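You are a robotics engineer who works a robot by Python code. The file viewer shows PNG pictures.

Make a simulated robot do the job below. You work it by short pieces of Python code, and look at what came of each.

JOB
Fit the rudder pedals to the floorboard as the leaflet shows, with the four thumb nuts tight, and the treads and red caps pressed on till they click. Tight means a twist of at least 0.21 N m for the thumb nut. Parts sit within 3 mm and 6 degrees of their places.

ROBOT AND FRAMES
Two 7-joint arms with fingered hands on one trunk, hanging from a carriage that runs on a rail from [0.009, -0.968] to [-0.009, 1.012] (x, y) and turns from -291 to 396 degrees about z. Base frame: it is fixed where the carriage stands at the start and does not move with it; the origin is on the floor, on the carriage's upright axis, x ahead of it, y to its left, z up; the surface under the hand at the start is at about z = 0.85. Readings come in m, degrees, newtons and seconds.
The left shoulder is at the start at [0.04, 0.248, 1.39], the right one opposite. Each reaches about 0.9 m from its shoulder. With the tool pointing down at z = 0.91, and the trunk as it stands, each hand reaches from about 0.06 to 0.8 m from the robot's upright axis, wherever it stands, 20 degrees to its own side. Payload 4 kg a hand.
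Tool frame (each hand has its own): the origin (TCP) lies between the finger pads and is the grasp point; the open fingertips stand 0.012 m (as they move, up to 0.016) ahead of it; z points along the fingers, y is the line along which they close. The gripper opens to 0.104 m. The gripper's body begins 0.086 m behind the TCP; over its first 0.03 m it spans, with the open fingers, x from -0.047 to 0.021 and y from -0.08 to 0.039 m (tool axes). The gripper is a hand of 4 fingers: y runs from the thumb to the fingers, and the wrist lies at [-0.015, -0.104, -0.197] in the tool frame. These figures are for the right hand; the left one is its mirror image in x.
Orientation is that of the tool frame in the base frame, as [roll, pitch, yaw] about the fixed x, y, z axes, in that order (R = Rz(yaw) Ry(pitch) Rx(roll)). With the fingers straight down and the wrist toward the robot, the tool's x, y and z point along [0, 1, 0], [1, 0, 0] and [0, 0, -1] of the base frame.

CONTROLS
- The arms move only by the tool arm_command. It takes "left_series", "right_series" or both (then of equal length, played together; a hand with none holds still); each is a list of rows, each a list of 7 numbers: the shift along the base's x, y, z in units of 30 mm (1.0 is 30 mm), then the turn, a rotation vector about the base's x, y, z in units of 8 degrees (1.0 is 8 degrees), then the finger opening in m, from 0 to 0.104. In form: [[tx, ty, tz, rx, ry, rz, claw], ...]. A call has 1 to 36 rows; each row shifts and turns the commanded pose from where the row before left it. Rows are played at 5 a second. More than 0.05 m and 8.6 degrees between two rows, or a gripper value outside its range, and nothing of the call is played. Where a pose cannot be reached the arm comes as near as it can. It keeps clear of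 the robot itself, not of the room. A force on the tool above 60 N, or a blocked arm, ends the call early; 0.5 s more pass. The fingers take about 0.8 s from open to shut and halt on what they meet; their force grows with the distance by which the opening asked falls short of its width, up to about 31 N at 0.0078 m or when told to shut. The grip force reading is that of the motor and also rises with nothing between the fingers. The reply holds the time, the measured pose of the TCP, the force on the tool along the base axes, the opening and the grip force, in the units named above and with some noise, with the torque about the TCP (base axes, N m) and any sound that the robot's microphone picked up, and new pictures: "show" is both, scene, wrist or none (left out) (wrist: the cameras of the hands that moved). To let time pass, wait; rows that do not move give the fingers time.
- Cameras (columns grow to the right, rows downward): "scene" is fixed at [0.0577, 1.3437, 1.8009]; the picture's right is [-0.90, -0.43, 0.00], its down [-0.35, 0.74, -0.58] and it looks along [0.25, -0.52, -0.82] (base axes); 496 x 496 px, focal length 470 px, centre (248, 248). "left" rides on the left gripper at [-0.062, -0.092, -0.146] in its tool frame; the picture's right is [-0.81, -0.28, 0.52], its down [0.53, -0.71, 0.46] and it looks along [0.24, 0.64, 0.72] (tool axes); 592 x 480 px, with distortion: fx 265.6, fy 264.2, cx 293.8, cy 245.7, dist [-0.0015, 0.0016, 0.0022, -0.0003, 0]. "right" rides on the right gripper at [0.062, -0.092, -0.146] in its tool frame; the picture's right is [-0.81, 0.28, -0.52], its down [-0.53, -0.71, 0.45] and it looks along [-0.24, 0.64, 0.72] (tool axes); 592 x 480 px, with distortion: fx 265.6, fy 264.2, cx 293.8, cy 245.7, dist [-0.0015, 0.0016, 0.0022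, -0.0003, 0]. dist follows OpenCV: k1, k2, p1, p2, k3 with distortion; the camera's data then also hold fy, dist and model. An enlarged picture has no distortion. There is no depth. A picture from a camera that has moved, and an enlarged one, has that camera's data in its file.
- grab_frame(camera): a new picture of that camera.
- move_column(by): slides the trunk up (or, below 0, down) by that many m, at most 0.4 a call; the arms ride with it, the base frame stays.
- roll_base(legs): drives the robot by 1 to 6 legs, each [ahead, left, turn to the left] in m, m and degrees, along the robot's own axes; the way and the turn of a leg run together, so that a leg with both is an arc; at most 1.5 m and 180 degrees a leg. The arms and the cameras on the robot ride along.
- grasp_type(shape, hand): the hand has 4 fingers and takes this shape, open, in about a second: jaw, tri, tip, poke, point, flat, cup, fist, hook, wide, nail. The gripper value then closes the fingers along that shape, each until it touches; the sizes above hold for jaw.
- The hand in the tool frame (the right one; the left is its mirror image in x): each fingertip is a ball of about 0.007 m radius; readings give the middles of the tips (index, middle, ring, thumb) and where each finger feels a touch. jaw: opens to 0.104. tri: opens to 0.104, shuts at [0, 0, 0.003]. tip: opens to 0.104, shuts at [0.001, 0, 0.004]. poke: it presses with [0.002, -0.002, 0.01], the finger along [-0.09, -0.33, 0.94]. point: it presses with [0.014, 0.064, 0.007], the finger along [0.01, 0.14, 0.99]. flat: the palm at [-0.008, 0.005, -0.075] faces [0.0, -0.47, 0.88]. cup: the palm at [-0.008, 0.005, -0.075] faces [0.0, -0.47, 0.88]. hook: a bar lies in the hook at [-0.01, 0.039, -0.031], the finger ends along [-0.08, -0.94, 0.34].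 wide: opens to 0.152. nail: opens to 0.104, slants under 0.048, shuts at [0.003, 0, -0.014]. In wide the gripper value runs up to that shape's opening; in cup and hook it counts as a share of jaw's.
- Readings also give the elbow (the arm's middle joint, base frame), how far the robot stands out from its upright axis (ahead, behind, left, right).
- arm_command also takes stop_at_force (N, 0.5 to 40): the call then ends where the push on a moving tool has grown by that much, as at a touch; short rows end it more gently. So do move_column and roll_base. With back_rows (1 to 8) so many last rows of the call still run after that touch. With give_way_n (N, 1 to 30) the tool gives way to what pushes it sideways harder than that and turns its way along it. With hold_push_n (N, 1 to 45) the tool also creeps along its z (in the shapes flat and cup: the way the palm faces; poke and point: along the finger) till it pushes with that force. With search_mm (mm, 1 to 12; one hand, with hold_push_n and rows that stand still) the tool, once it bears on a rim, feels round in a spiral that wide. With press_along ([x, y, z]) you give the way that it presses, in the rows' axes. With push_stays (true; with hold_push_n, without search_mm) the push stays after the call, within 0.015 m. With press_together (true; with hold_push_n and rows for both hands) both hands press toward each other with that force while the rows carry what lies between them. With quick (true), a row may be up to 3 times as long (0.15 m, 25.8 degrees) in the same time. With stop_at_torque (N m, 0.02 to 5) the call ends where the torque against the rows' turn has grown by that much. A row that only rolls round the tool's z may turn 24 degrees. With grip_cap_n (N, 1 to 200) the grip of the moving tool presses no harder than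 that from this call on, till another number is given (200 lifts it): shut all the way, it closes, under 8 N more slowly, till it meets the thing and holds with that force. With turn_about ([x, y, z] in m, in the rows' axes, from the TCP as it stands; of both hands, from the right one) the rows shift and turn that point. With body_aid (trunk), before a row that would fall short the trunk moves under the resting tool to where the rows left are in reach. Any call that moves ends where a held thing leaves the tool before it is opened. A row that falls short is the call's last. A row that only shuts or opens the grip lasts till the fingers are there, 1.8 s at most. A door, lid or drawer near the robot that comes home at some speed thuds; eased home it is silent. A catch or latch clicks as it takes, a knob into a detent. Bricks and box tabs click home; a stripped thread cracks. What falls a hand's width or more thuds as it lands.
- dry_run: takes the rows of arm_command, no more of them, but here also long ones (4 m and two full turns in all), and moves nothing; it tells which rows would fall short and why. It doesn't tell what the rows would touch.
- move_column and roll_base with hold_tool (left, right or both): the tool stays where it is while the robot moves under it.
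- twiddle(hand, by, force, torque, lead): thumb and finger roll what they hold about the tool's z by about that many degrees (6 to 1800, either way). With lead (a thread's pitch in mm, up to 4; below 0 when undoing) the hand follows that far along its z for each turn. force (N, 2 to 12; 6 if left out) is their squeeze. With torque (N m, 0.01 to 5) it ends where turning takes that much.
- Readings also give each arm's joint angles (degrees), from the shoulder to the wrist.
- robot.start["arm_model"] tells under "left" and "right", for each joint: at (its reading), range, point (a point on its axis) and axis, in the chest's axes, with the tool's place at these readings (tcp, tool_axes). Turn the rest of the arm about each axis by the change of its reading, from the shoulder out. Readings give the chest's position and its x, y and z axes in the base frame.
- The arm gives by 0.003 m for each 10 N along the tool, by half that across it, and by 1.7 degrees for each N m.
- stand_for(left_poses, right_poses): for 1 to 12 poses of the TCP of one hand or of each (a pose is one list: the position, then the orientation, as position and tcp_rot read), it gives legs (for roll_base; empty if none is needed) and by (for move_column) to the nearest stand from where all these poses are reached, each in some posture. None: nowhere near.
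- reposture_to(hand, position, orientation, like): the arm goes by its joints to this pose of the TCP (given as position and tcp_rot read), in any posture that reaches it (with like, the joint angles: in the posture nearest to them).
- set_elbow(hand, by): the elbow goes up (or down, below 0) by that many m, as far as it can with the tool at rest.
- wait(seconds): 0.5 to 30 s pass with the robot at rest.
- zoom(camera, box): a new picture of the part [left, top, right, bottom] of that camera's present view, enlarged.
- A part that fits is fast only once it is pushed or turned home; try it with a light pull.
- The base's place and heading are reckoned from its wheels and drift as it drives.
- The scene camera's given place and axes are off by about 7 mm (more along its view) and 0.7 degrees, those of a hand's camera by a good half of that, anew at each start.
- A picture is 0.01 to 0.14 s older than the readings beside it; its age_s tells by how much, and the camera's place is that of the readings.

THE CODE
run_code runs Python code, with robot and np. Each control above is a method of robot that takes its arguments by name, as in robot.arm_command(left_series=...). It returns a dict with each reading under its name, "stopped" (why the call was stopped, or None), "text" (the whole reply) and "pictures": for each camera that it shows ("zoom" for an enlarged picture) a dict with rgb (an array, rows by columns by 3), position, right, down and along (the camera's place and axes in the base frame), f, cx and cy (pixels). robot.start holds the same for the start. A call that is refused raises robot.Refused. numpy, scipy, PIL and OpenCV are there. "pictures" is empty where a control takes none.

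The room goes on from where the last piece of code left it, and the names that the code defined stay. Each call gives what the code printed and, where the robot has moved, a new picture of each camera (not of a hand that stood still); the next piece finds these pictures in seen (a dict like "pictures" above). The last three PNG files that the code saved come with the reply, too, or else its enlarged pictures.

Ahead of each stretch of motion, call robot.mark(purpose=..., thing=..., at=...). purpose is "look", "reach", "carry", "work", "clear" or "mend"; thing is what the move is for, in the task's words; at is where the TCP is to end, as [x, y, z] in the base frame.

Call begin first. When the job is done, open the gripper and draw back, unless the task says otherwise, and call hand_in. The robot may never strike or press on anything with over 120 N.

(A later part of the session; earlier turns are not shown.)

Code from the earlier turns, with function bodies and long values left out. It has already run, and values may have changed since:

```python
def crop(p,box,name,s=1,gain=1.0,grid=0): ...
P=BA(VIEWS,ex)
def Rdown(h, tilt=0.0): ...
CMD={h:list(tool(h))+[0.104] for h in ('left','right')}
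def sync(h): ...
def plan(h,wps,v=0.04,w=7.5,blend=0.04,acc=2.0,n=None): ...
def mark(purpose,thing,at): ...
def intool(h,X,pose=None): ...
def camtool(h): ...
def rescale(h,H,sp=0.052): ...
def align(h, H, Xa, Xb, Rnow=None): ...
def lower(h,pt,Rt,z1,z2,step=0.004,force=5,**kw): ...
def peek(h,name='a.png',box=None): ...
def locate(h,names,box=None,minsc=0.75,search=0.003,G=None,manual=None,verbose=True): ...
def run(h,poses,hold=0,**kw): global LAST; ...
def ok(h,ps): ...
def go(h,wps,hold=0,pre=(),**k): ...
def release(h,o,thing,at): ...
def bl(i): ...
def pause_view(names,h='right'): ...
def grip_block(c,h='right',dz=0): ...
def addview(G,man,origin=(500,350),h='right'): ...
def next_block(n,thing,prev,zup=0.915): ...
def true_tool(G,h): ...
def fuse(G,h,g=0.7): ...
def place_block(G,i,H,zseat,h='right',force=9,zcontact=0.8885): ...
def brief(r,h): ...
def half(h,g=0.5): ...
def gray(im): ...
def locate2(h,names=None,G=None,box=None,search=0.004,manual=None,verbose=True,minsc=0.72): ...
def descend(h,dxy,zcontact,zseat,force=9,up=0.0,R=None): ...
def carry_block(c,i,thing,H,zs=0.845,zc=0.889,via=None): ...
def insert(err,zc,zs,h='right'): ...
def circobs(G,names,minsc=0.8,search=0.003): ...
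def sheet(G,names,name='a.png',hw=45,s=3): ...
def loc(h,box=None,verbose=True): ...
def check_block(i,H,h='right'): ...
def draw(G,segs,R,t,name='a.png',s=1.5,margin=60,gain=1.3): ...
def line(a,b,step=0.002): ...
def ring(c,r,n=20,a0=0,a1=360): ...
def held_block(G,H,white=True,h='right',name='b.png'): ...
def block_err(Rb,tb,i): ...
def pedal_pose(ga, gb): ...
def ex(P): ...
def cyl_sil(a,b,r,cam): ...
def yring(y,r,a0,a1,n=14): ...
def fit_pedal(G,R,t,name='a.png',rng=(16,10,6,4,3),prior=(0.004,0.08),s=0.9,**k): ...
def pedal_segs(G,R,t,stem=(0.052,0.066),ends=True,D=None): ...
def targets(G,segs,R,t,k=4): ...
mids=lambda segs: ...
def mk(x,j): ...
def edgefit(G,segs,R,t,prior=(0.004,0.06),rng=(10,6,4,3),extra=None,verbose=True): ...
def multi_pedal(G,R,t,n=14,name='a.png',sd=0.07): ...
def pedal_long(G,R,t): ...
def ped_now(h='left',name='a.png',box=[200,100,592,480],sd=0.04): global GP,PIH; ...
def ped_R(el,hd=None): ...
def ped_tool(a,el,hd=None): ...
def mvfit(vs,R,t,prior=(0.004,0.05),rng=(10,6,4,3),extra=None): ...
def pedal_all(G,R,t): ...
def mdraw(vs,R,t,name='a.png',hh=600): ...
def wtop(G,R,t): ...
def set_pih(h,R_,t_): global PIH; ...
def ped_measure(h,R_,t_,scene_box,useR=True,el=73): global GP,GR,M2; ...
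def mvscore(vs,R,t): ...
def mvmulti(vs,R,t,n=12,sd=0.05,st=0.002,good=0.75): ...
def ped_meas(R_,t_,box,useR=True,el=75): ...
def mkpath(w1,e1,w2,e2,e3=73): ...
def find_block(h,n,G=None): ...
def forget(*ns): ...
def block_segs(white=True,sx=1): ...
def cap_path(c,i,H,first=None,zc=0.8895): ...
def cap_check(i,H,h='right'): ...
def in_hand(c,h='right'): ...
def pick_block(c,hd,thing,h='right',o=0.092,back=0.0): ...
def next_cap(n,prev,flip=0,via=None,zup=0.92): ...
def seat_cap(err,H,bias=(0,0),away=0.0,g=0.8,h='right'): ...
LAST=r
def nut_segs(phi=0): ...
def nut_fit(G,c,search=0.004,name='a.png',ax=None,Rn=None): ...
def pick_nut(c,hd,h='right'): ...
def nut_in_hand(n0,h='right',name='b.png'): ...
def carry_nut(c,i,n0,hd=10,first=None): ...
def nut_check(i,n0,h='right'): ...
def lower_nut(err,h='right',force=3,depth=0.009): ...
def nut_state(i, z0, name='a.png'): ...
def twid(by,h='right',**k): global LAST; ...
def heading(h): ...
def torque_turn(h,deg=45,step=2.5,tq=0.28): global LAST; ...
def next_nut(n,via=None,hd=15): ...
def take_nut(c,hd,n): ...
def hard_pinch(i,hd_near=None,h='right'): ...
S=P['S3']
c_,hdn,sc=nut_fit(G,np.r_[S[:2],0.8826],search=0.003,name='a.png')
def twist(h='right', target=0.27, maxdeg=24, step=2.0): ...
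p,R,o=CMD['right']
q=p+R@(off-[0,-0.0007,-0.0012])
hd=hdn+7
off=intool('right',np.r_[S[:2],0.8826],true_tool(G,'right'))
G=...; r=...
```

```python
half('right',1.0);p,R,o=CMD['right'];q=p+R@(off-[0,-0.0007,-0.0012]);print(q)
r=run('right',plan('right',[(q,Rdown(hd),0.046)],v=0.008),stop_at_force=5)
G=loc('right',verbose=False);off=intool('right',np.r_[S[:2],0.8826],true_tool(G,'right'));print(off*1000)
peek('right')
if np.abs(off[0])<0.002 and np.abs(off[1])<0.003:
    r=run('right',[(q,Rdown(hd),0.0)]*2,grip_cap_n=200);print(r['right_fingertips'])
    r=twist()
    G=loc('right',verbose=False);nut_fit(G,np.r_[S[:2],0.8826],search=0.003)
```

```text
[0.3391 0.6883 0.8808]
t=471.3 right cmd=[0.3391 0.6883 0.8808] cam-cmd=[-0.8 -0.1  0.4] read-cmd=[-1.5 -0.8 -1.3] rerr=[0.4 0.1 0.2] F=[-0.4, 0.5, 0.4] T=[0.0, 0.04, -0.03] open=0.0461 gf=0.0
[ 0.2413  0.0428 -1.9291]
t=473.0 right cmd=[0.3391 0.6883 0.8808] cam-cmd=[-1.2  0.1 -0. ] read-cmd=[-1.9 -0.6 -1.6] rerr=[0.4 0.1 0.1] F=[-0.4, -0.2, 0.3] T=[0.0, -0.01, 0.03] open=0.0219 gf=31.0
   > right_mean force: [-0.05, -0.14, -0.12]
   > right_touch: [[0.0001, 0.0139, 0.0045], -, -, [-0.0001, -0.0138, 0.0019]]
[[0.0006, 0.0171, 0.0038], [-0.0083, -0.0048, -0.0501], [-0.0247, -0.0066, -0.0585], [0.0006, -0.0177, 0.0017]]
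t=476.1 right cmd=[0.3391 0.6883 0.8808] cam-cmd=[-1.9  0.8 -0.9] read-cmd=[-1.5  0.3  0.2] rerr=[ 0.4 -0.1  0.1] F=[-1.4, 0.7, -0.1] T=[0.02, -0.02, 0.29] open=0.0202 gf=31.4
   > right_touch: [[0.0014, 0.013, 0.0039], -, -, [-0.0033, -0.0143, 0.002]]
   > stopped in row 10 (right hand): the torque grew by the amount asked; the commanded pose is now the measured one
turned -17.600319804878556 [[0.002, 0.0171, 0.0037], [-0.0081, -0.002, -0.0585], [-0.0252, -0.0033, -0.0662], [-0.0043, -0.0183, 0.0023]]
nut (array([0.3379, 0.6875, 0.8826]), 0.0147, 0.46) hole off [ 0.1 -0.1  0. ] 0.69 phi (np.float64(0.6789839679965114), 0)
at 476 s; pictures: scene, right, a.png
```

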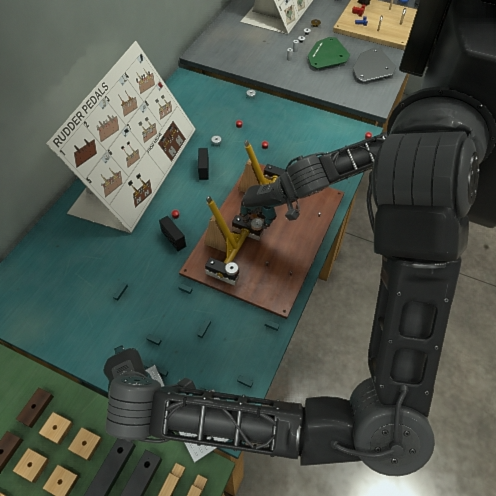

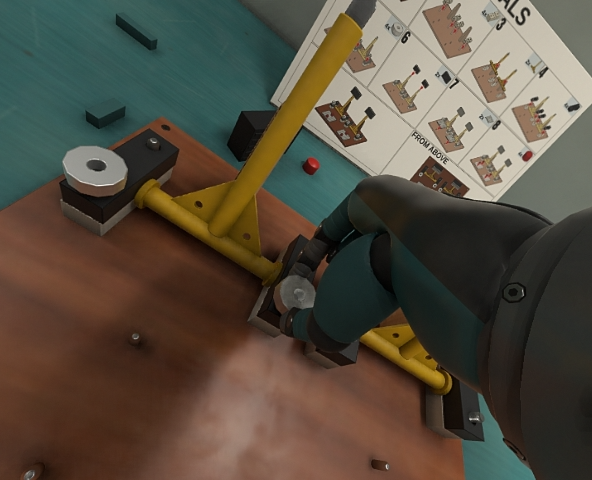

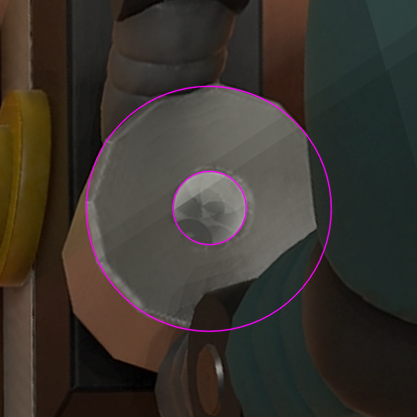

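```python
c,hd,sc=next_nut('N2',via=[([0.35,0.43,0.92],None,None)],hd=10);print(c-P['N2'],hd,sc)
```

```text
t=477.4 right cmd=[0.3391 0.6883 0.8808] cam-cmd=[-1.2  0.7  0.9] read-cmd=[-1.3  0.1  0.4] rerr=[ 0.4 -0.  -0.5] F=[-0.1, -0.1, -0.6] T=[-0.02, 0.0, -0.01] open=0.0503 gf=0.0
   > right_mean force: [-0.13, 0.03, -0.09]
t=481.4 right cmd=[0.5945 0.4179 0.866 ] cam-cmd=[-1.8 -0.9  1.4] read-cmd=[-1.1 -0.3  0.8] rerr=[ 0.3 -0.2  0.1] F=[0.0, -0.2, -0.3] T=[0.0, 0.0, 0.01] open=0.0542 gf=0.0
[24.6, 32.7, -41.4, 76.4, 28.1, -43.4, 21.7]
nut (array([0.5955, 0.4177, 0.8352]), 0.0148, 0.79) hole off [0. 0. 0.] 0.51 phi (np.float64(0.7640260519849867), 12)
[ 0.001  -0.0002  0.    ] -3 0.79
at 481 s; pictures: scene, right, a.png
```

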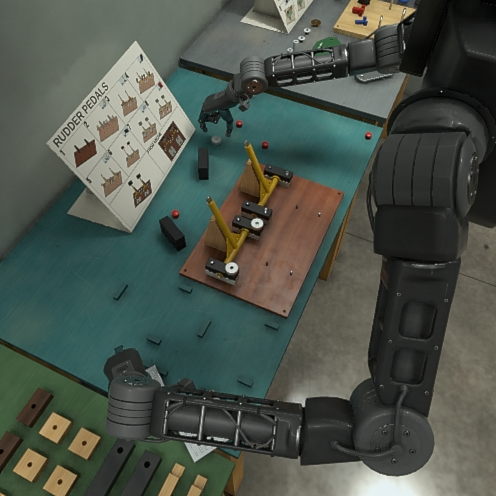

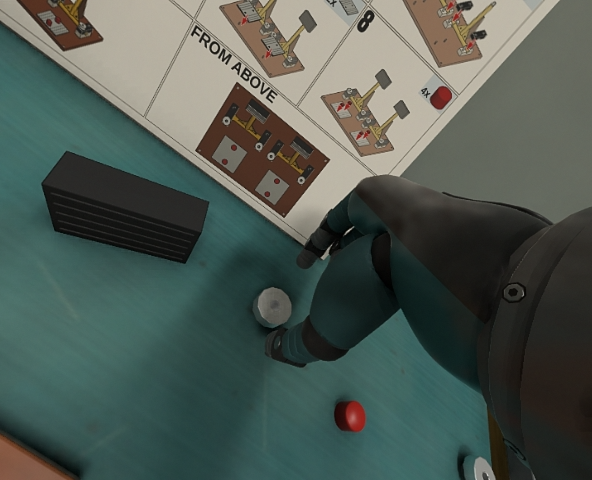

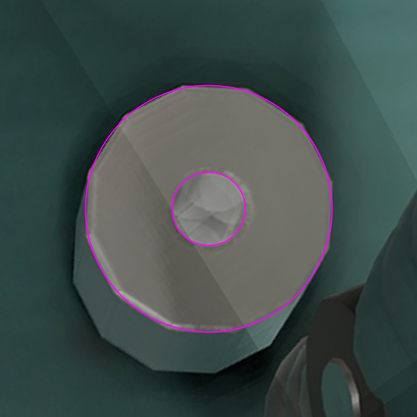

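```python
import inspect
print(c,hd,CMD['right'][0],heading('right'))
```

```text
[0.5955 0.4177 0.8352] -3 [0.5945 0.4179 0.866 ] 10.0
at 481 s; pictures: none, as the robot has not moved
```

```python
n0=take_nut(c,hd,'N2')
```

```text
t=482.9 right cmd=[0.5955 0.4177 0.834 ] cam-cmd=[ 0.6 -0.3 -0.4] read-cmd=[ 0.5 -0.7 -1.2] rerr=[-0.2  0.  -0.1] F=[0.4, 0.3, -0.7] T=[0.03, 0.03, 0.01] open=0.0481 gf=0.0
before grip [ 1.4491 -1.1184 -1.5665] 0.72
t=484.6 right cmd=[0.5955 0.4177 0.834 ] cam-cmd=[ 0.6 -0.2 -0.3] read-cmd=[ 0.4 -0.5 -1.1] rerr=[-0.2 -0.  -0.1] F=[-0.5, 0.4, -0.5] T=[0.0, -0.01, 0.01] open=0.0265 gf=4.5
   > right_mean force: [-0.16, -0.03, 0.17]
   > right_touch: [[0.0021, 0.0163, 0.004], -, -, [0.0016, -0.0138, 0.0027]]
t=485.2 right cmd=[0.5955 0.4177 0.834 ] cam-cmd=[ 0.7 -0.  -0.1] read-cmd=[ 0.6 -0.4 -0.9] rerr=[-0.2 -0.  -0.1] F=[0.2, 0.8, -0.2] T=[0.0, 0.02, -0.01] open=0.0265 gf=4.4
   > right_mean force: [0.03, -0.1, 0.14]
   > right_touch: [[0.0014, 0.0156, 0.0045], -, -, [0.0026, -0.0158, 0.0029]]
nut in hand hole [ 1.9  1.1 -1.2] (0.0044, 0.86) rim [ 2.   1.1 -1.2] (0.0147, 0.67)
at 485 s; pictures: scene, right, b.png
```

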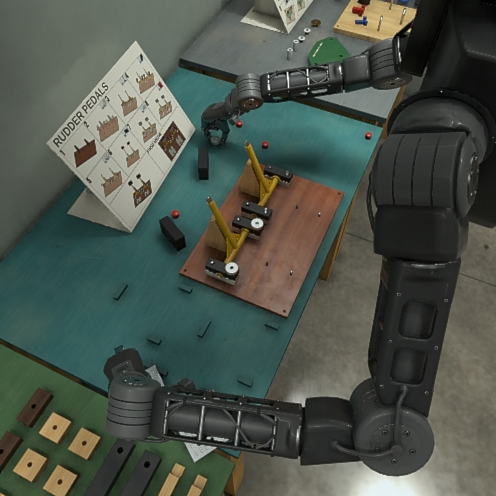

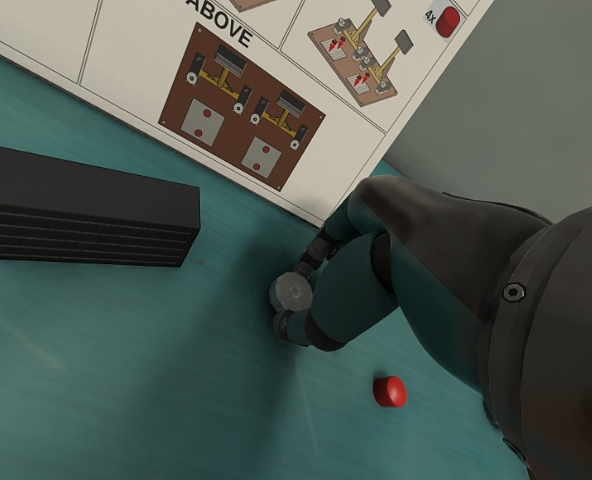

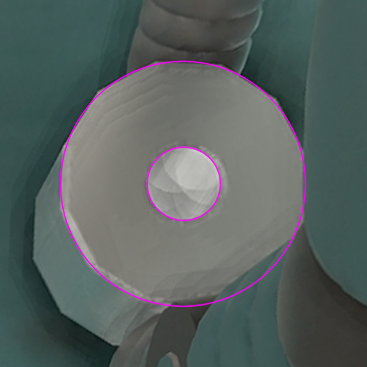

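```python
n1,err=carry_nut(c,2,n0,hd=25,first=[([0.35,0.43,0.92],None,None),([0.295,0.49,0.92],None,None)])
```

```text
t=489.3 right cmd=[0.3379 0.6293 0.8978] cam-cmd=[ 2.3  0.4 -2.1] read-cmd=[ 1.2 -0.9 -1.6] rerr=[-0.1  0.3 -0. ] F=[-0.9, -0.2, -0.1] T=[-0.03, 0.0, -0.01] open=0.026 gf=4.4
   > right_touch: [[0.0017, 0.0148, 0.0042], -, -, [0.0018, -0.0141, 0.0035]]
[0.3, 29.2, -53.0, 116.8, -4.0, -62.3, 37.7]
locate [-1.2 -1.3  0.4  1.2 -0.1 -0.8] {'P3': (0.3, 0.87), 'q1': (0.2, 0.96), 'c2': (0.5, 0.93), 'c4': (0.2, 0.0)}
nut in hand hole [ 3.3  0.9 -1.2] (0.0043, 0.74) rim [ 3.4  0.8 -1.2] (0.0146, 0.63)
err [ 0.3  0.5 21.3]
at 489 s; pictures: scene, right, b.png, a.png
```

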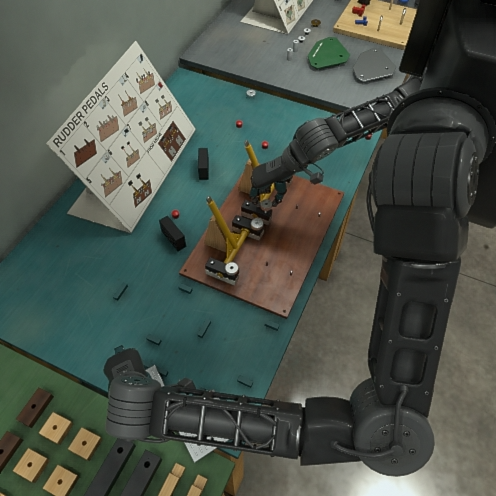

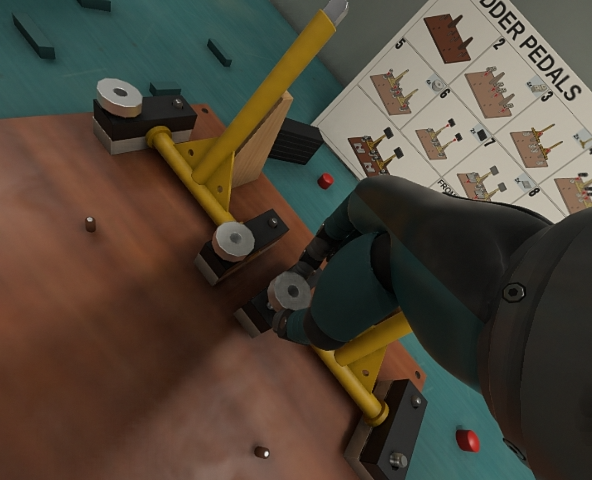

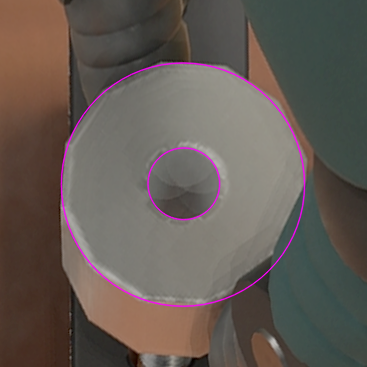

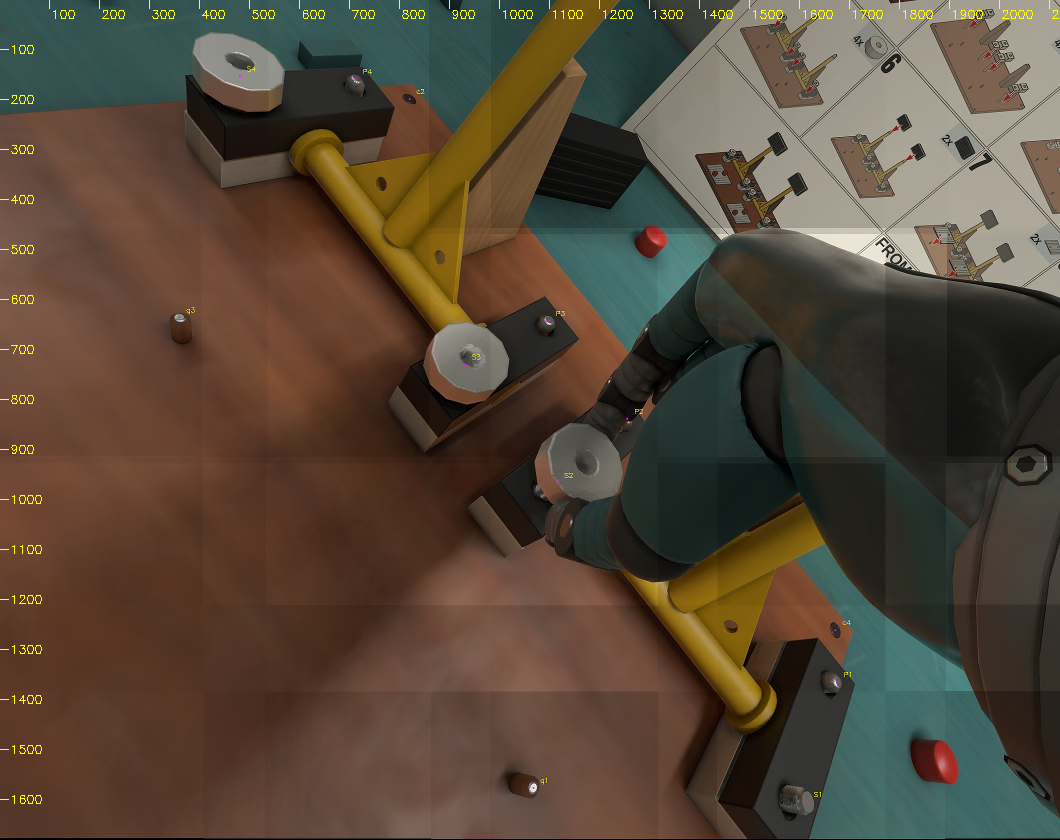

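```python
zc=lower_nut(err)
nut_state(2,0.8878)
```

```text
t=492.1 right cmd=[0.3376 0.6289 0.8861] cam-cmd=[ 1.2 -0.8 -0. ] read-cmd=[ 2.  -0.4  0.9] rerr=[-0.1  0.2 -0.1] F=[0.3, -1.7, 1.1] T=[0.0, -0.01, -0.04] open=0.0263 gf=6.5
   > right_touch: [[0.0018, 0.0151, 0.0033], -, -, [0.0016, -0.0145, 0.0034]]
   > stopped in row 12 (right hand): the force on the tool changed by as much as was asked; the commanded pose now lies on the row's line, as far along as the tool got
first contact expected 0.8925624145241253 now 0.8860553402428666
top z scene 0.8873 (0.63) hand 0.8879 (0.65) tri [0.0006 0.     0.8871]
at 492 s; pictures: scene, right, a.png
```

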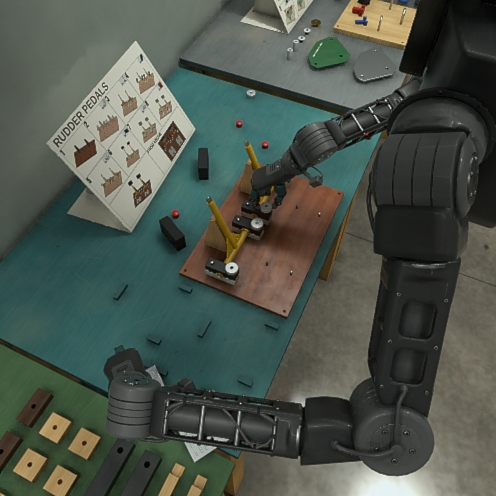

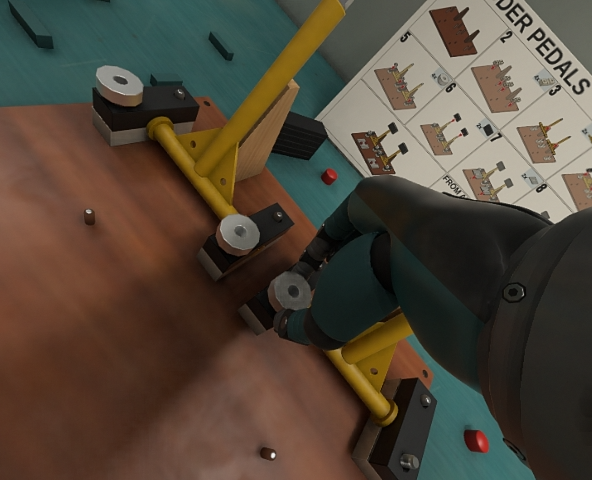

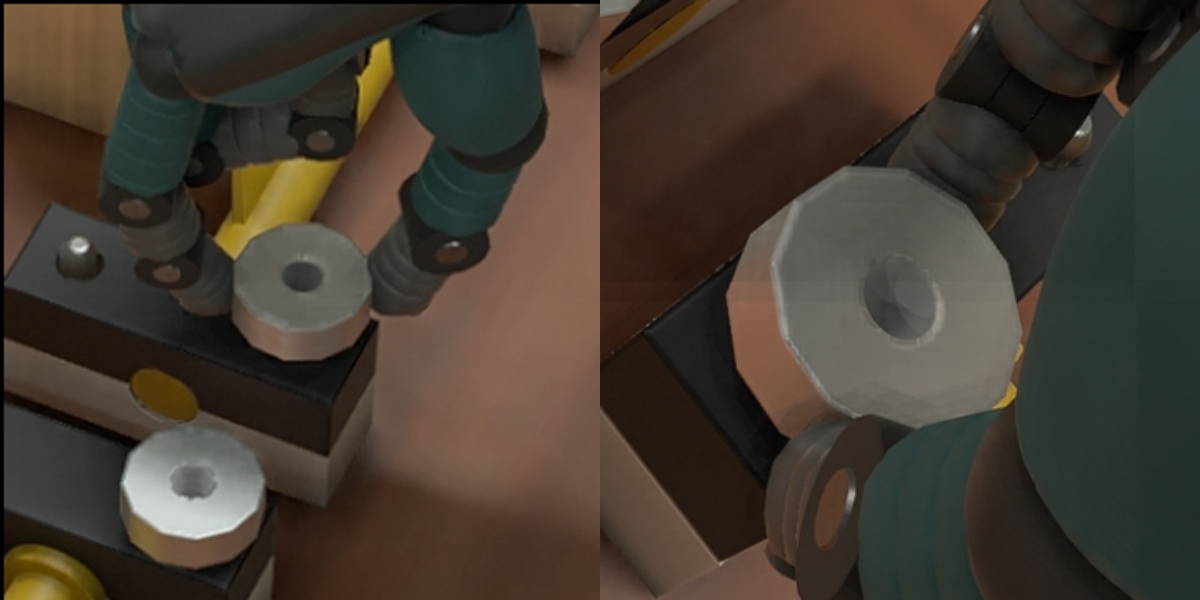

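```python
mark('work','thumb nut',[0.3376,0.629,0.882])
r=twid(1080,force=6,lead=1.25);print(r['text'][-600:])
nut_state(2,0.8835)
```

```text
t=541.7 right cmd=[0.3376 0.6289 0.8861] cam-cmd=[-0.4  2.1 -3.5] read-cmd=[ 0.6  0.2 -2.8] rerr=[ 0.1  0.2 -0.1] F=[-0.4, -0.1, 0.2] T=[0.03, -0.01, 0.01] open=0.0345 gf=0.1
   > fingers rolled: 1077.0
   > strokes: 25
[-179.9, -0.2, 114.9] [0.3382, 0.6291, 0.8833]
rque: [0.03, -0.01, 0.01]
right_opening: 0.0345
right_gripper_force: 0.1
right_shape: tip
right_fingertips: [[0.0057, 0.0234, 0.0028], [-0.0077, -0.0028, -0.0495], [-0.0256, -0.005, -0.058], [-0.0056, -0.0229, 0.0025]]
right_joint angles: [-0.3, 28.8, -53.2, 114.6, -5.1, -60.3, 38.1]
right_elbow: [0.0538, 0.2818, 1.1059]
trunk travel left (down, up): [-0.524, 0.239]
robot x, y, heading: [-0.0058, 0.6662, 0.1]
stands out: [0.441, 0.103, 0.634, 0.46]
chest position: [-0.0065, 0.6621, 1.4018]
chest axes: [[1.0, 0.0046, 0.0], [-0.0046, 1.0, 0.0], [0.0, 0.0, 1.0]]
fingers rolled: 1077.0
strokes: 25
top z scene 0.8825 (0.66) hand 0.8830 (0.86) tri [ 0.0007 -0.0001  0.8821]
at 542 s; pictures: scene, right, a.png
```

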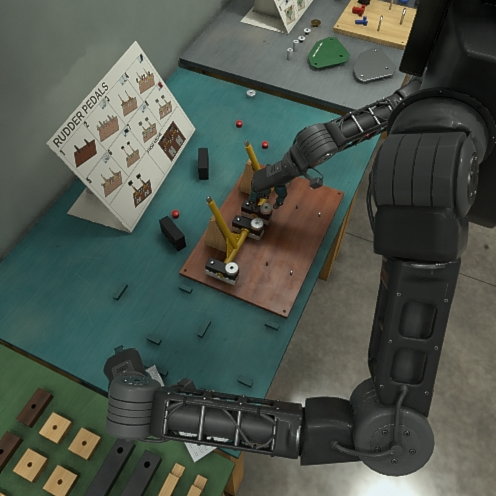

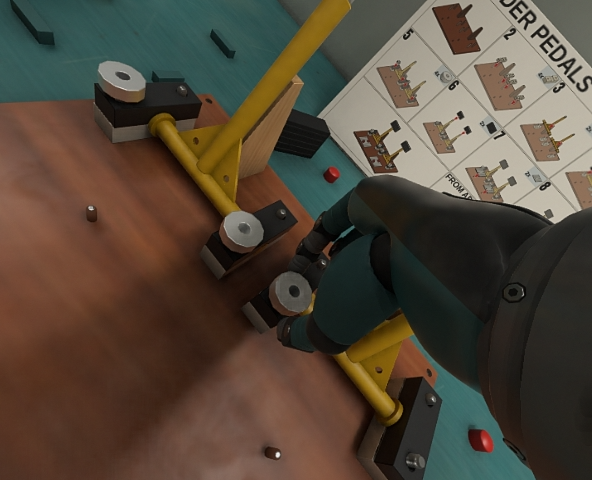

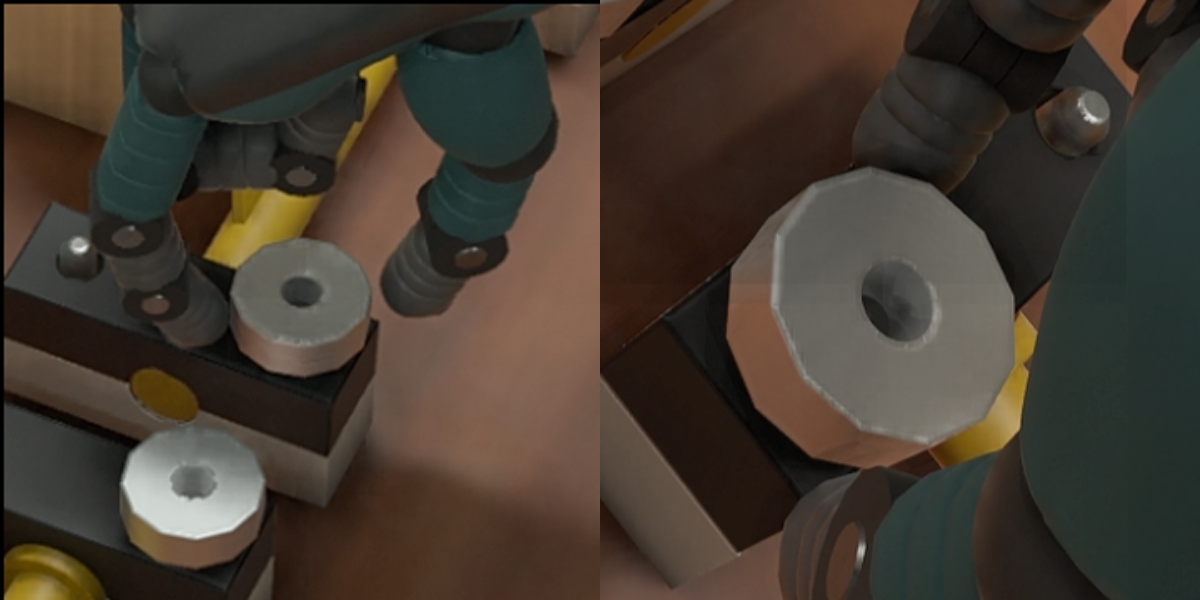

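```python
r=twid(330,force=6,torque=0.07);print(r['text'][-400:])
nut_state(2,0.8828)
```

```text
t=548.6 right cmd=[0.3372 0.631  0.8825] cam-cmd=[0.  0.3 0. ] read-cmd=[ 1.  -1.6  0.8] rerr=[ 0. -0.  0.] F=[-0.1, 0.0, 0.6] T=[0.01, -0.01, -0.01] open=0.0356 gf=0.1
   > right_mean force: [-0.32, -0.58, 0.18]
   > fingers rolled: 69.0
   > strokes: 2
   > stopped: the twist at the wrist rose to the torque asked for
[-179.9, -0.2, 114.9] [0.3382, 0.6294, 0.8833]
 -5.1, -60.3, 38.1]
right_elbow: [0.0538, 0.2818, 1.1059]
trunk travel left (down, up): [-0.524, 0.239]
robot x, y, heading: [-0.0058, 0.6662, 0.1]
stands out: [0.441, 0.103, 0.634, 0.46]
chest position: [-0.0065, 0.6622, 1.4018]
chest axes: [[1.0, 0.0047, 0.0], [-0.0047, 1.0, 0.0001], [0.0, -0.0001, 1.0]]
fingers rolled: 69.0
strokes: 2
stopped: the twist at the wrist rose to the torque asked for
top z scene 0.8823 (0.62) hand 0.8829 (0.81) tri [0.0007 0.     0.882 ]
at 549 s; pictures: scene, a.png
```

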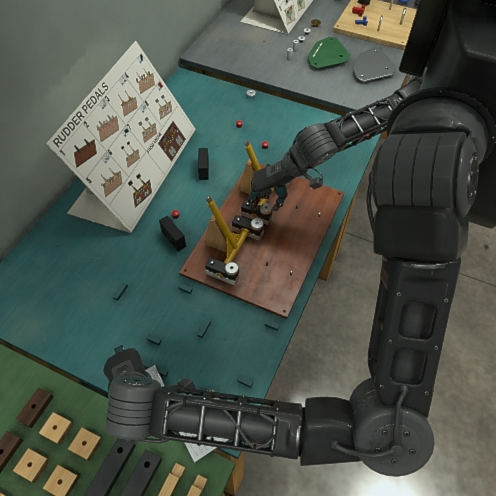

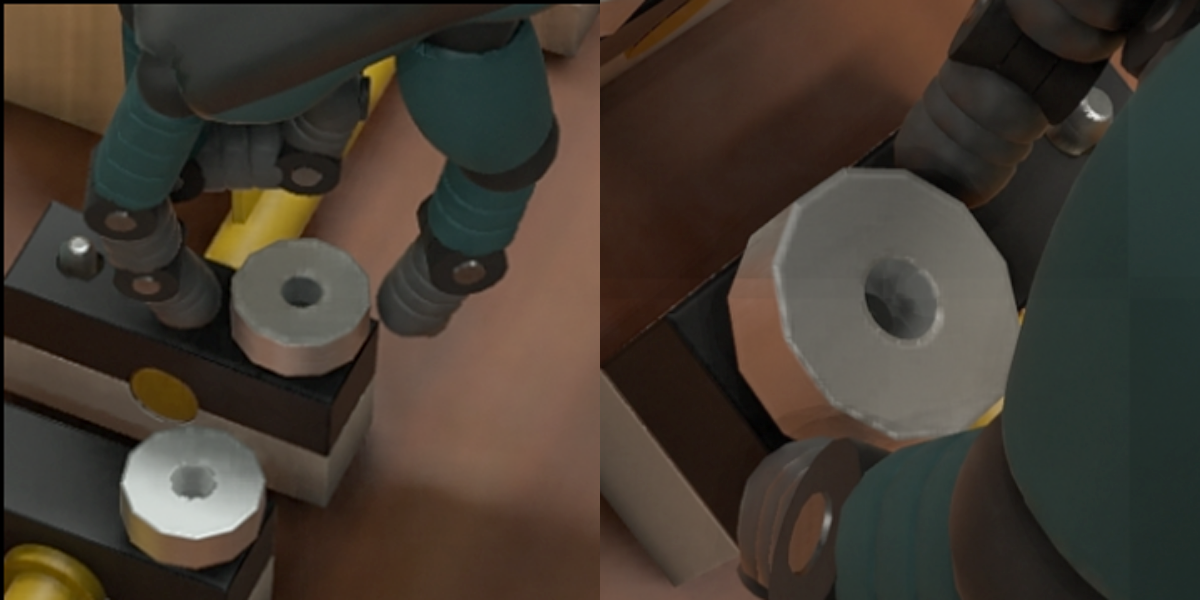

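```python
r=hard_pinch(2,35)
```

```text
nut (array([0.338 , 0.6316, 0.883 ]), 0.0146, 0.77) hole off [0.1 0.  0. ] 0.73 phi (np.float64(0.8707742655187655), 10)
nut in tool [ 2.2  1.2 -0.9]
heading 35 -> 25.0
t=551.2 right cmd=[0.338  0.6341 0.8827] cam-cmd=[ 0.2 -0.8 -0.4] read-cmd=[ 1.3 -1.5 -1.1] rerr=[0.  0.2 0. ] F=[0.0, 1.1, 0.8] T=[-0.03, 0.0, 0.06] open=0.0227 gf=31.2
   > right_mean force: [0.21, 0.51, 0.21]
   > right_touch: [[-0.0003, 0.0131, 0.0029], -, -, [0.0002, -0.0153, 0.0014]]
[[0.0002, 0.0167, 0.0027], [-0.0092, -0.0042, -0.0548], [-0.0248, -0.007, -0.0622], [-0.0013, -0.0189, 0.0018]]
at 551 s; pictures: scene, right, b.png
```

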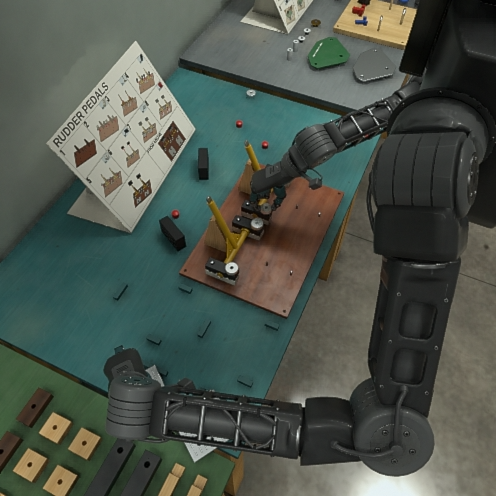

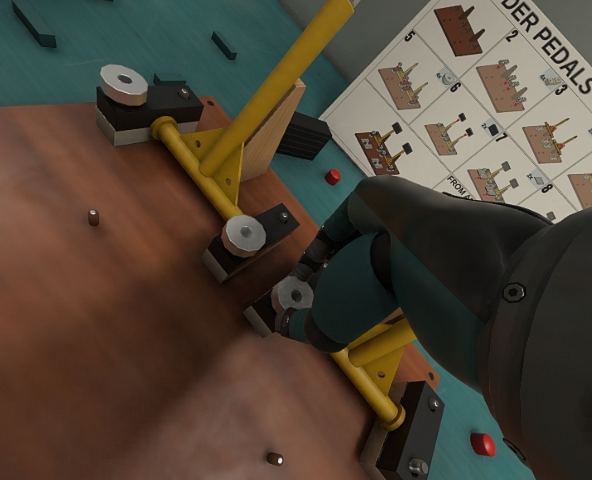

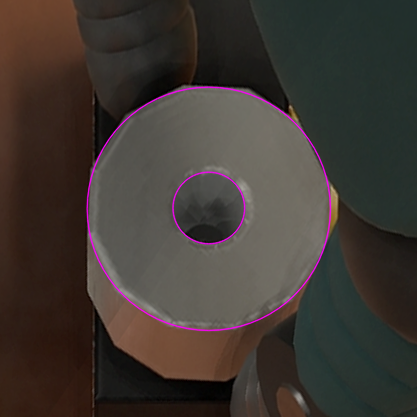

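```python
r=twist()
```

```text
t=555.7 right cmd=[0.338  0.6341 0.8827] cam-cmd=[ 0.8 -2.1 -1.3] read-cmd=[ 1.3 -1.9 -1. ] rerr=[ 0.1  0.1 -0. ] F=[0.6, -1.1, 1.0] T=[-0.01, 0.01, 0.26] open=0.022 gf=30.9
   > right_touch: [[0.0003, 0.0137, 0.0029], -, -, [0.0003, -0.0152, 0.0022]]
   > stopped in row 11 (right hand): the torque grew by the amount asked; the commanded pose is now the measured one
turned -19.599999999999998 [[0.0016, 0.0175, 0.0027], [-0.0087, -0.0026, -0.0587], [-0.0247, -0.0044, -0.0662], [-0.0013, -0.0189, 0.0018]]
at 556 s; pictures: scene, right
```

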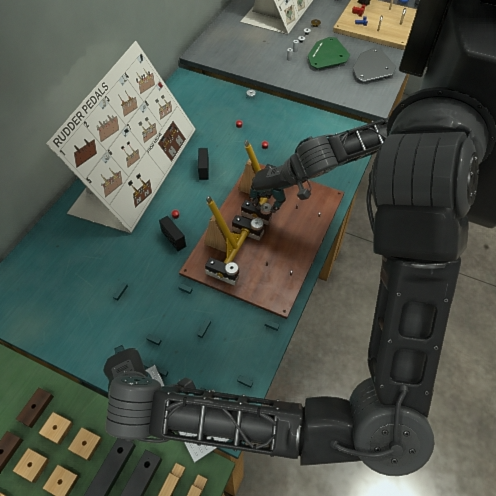

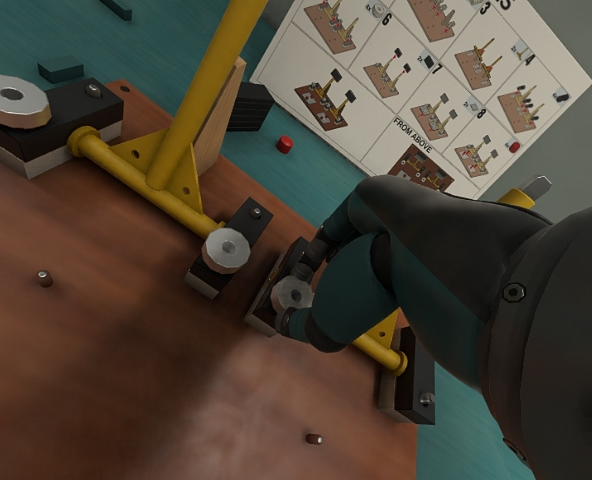

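```python
for k in range(2):
    r=robot.wait(seconds=0.5);LAST=r;print(r['right_torque'],r['right_force'],[k for k in r if 'mean' in k],r.get('right_mean force'))
```

```text
[-0.01, 0.0, 0.29] [0.5, -1.2, -1.0] ['left_mean force', 'right_mean force'] [0.27, -0.67, 0.08]
[0.03, 0.0, 0.28] [0.4, -1.0, -0.3] ['left_mean force', 'right_mean force'] [0.03, -1.06, -0.14]
at 557 s; pictures: scene
```

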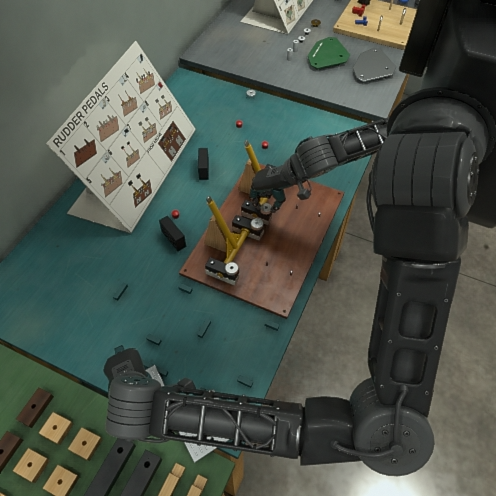

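```python
forget('S2')
c,hd,sc=next_nut('N1',via=[([0.35,0.43,0.92],None,None)],hd=0)
print(c,hd,sc)
GN1=loc('right');crop(GN1,[0,0,GN1['rgb'].shape[1],GN1['rgb'].shape[0]],'b.png',0.5,1.2,100)
```

```text
t=558.1 right cmd=[0.338  0.6341 0.8827] cam-cmd=[ 0.7 -2.3 -0.2] read-cmd=[ 1.3 -1.3 -0.7] rerr=[ 0.2  0.1 -0.3] F=[0.1, 0.5, -0.1] T=[0.0, 0.02, -0.04] open=0.0505 gf=0.2
   > right_mean force: [0.04, -0.53, 0.37]
t=562.4 right cmd=[0.5938 0.1748 0.866 ] cam-cmd=[-0.3 -0.4 -2. ] read-cmd=[ 0.6  1.3 -1.5] rerr=[ 0.1 -0.   0.2] F=[0.2, -0.1, -0.1] T=[0.01, -0.03, -0.01] open=0.0538 gf=0.2
[26.2, 45.4, -35.1, 57.9, 58.1, -33.2, -3.7]
nut (array([0.5945, 0.1741, 0.8352]), 0.0147, 0.77) hole off [ 0. -0.  0.] 0.8 phi (np.float64(0.8238914550113257), 26)
[0.5945 0.1741 0.8352] 11 0.77
too few landmarks ['N1']
at 562 s; pictures: scene, right, a.png, b.png
```

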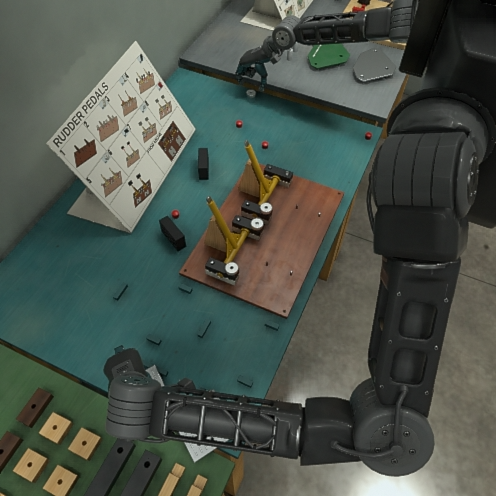

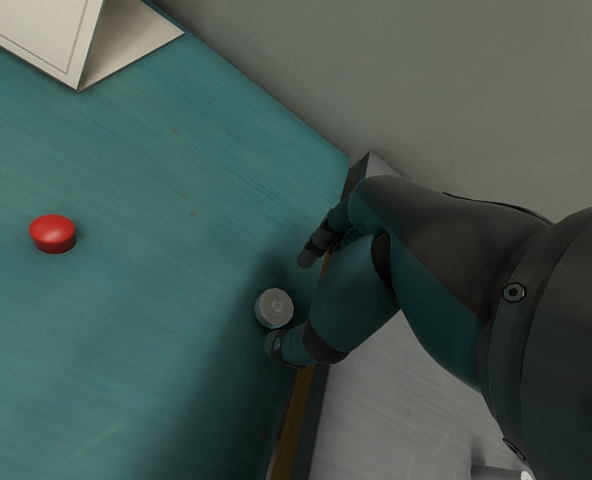

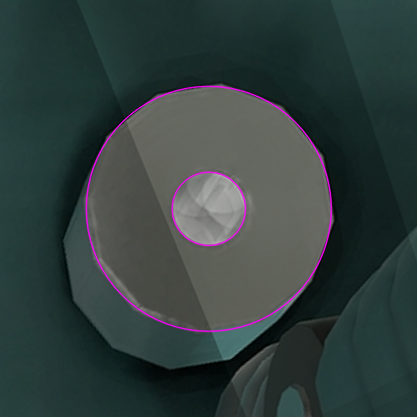

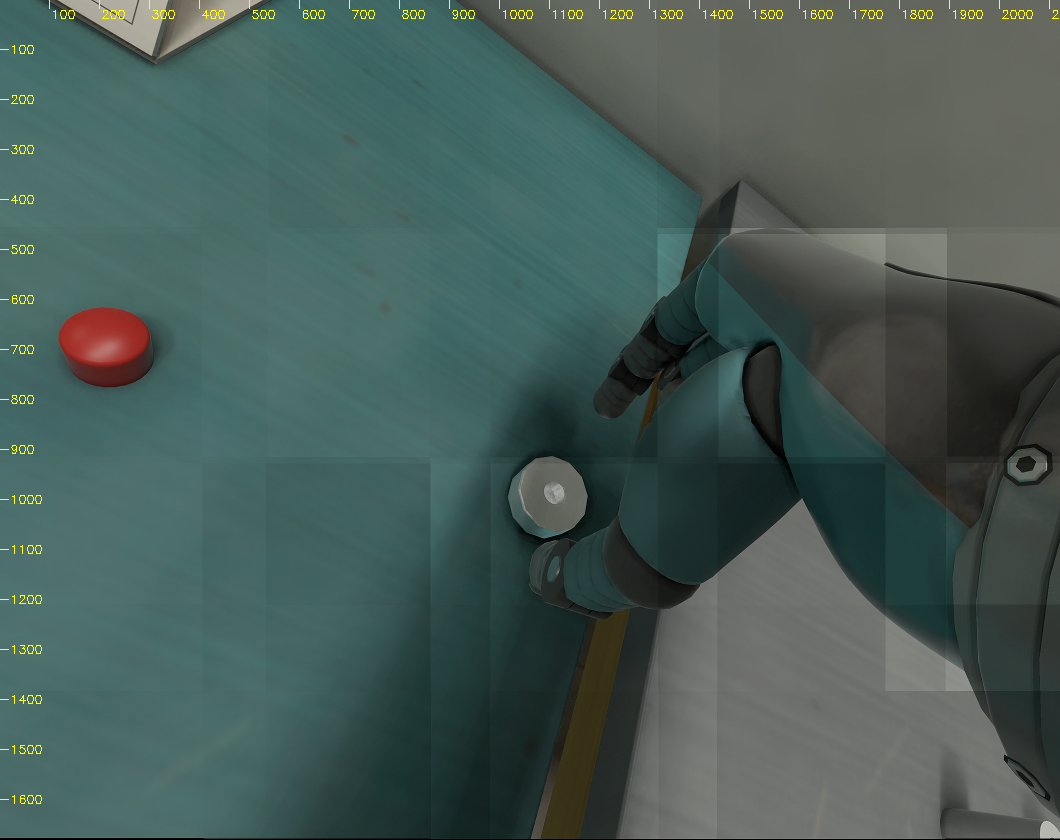

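```python
n0=take_nut(c,hd,'N1')
```

```text
t=563.7 right cmd=[0.5945 0.1741 0.834 ] cam-cmd=[-1.3 -1.2  0.4] read-cmd=[-0.4 -1.2 -0.5] rerr=[-0.   0.  -0.3] F=[0.1, -0.1, 0.2] T=[-0.01, 0.01, 0.02] open=0.0473 gf=0.1
before grip [ 1.844   0.6357 -0.7461] 0.75
t=564.4 right cmd=[0.5942 0.1757 0.834 ] cam-cmd=[ 0.3 -0.2  2.4] read-cmd=[-0.4 -0.9  0.3] rerr=[-0.  -0.1 -0.3] F=[0.6, 0.4, -0.4] T=[0.0, 0.01, -0.02] open=0.0476 gf=0.1
t=566.5 right cmd=[0.5942 0.1757 0.834 ] cam-cmd=[ 0.  -0.5  2.1] read-cmd=[-0.6 -1.1  0.1] rerr=[-0.1 -0.  -0.3] F=[-0.4, -0.8, -0.3] T=[0.03, -0.01, 0.01] open=0.0234 gf=10.2
   > right_mean force: [0.02, -0.22, 0.1]
   > right_touch: [[0.0007, 0.0133, 0.0037], -, -, [0.0013, -0.0149, 0.0029]]
nut in hand hole [-0.3  0.5  1. ] (0.0044, 0.89) rim [-0.4  1.   1. ] (0.0144, 0.41)
at 566 s; pictures: scene, right, b.png
```

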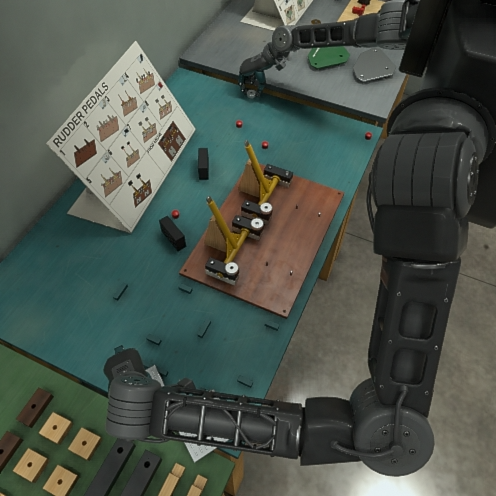

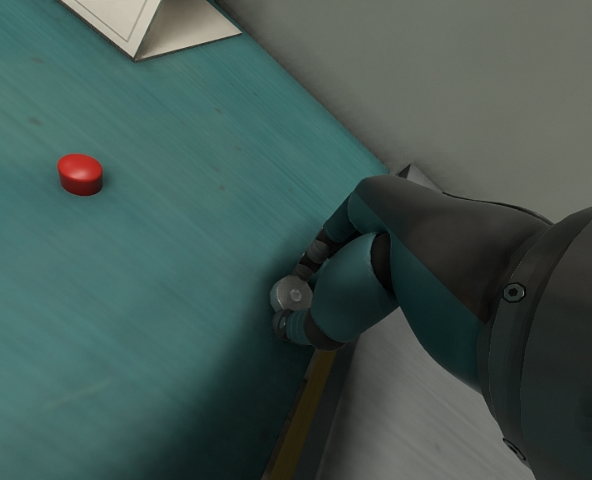

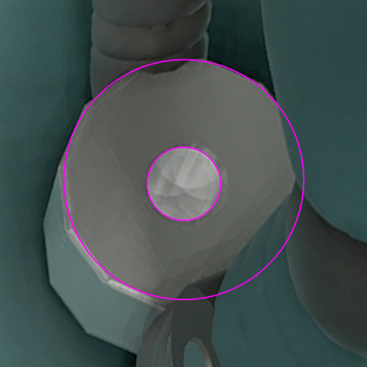

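```python
n1,err=carry_nut(c,1,n0,hd=10)
```

```text
t=570.0 right cmd=[0.3387 0.4878 0.9   ] cam-cmd=[-0.4 -0.4  0.3] read-cmd=[0.5 0.4 0.7] rerr=[ 0.  -0.2  0.1] F=[-0.7, -0.1, 0.2] T=[0.02, -0.04, 0.02] open=0.0237 gf=10.2
   > right_touch: [[-0.0005, 0.0133, 0.004], -, -, [0.0008, -0.0159, 0.0036]]
[-14.1, 44.1, -36.4, 124.9, -3.3, -57.3, 47.9]
locate [ 0.5  0.8 -1.5  0.1  0.2 -0.4] {'P2': (0.5, 0.84), 'P3': (0.3, 0.86), 'q1': (0.1, 0.81)}
nut in hand hole [-0.5  0.5  1. ] (0.0043, 0.61) rim [-0.1  0.4  1. ] (0.0146, 0.38)
err [ 0.1  0.1 21.8]
at 570 s; pictures: scene, right, b.png, a.png
```

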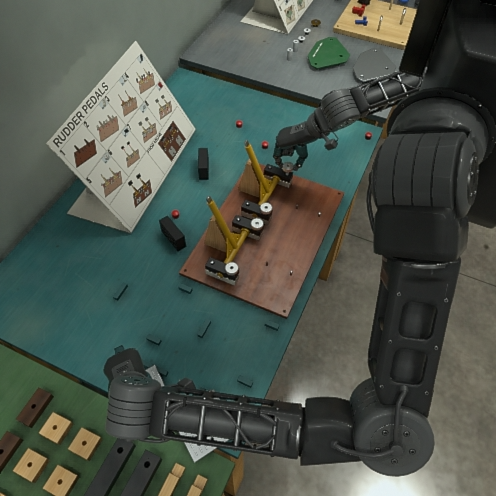

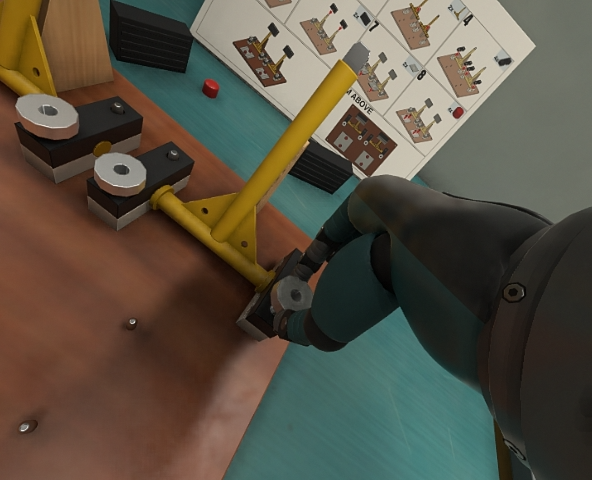

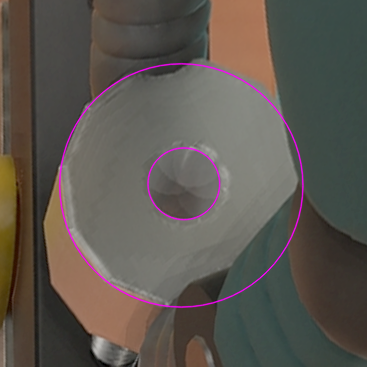

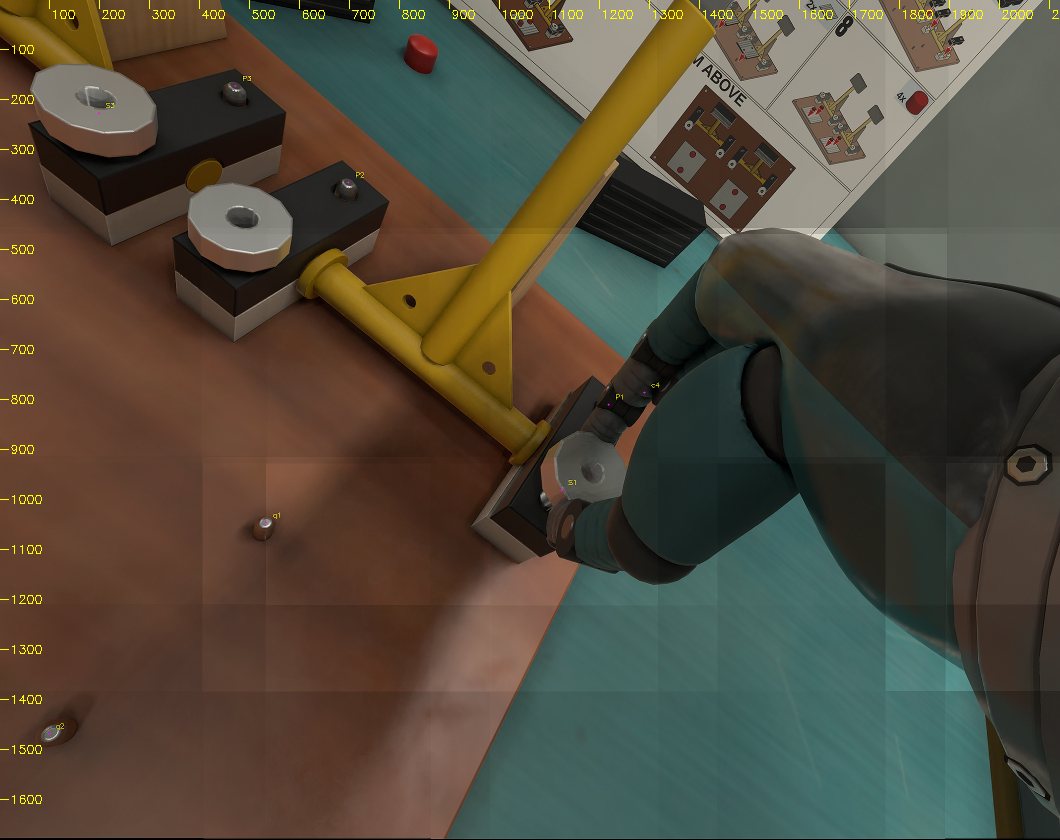

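```python
GS1=loc('right',box=[0,0,592,480])
zc=lower_nut(err)
nut_state(1,0.8878)
```

```text
locate [ 0.6  0.7 -1.5  0.3  0.3 -0.5] {'P2': (0.4, 0.85), 'P3': (0.2, 0.87), 'q1': (0.2, 0.85)}
t=572.5 right cmd=[0.3386 0.4877 0.8915] cam-cmd=[ 1.2 -0.4 -0. ] read-cmd=[ 1.  -0.6  1. ] rerr=[-0.2 -0.2  0.1] F=[0.2, -0.1, -1.0] T=[0.01, -0.02, -0.05] open=0.0216 gf=9.8
   > right_touch: [[0.0, 0.0135, 0.0035], -, -, [0.0005, -0.0143, 0.0028]]
   > stopped in row 10 (right hand): the force on the tool changed by as much as was asked; the commanded pose now lies on the row's line, as far along as the tool got
first contact expected 0.8941169242550003 now 0.8915364509031748
top z scene 0.8911 (0.57) hand 0.8902 (0.42) tri [-0.0007 -0.0002  0.891 ]
at 573 s; pictures: scene, right, a.png
```

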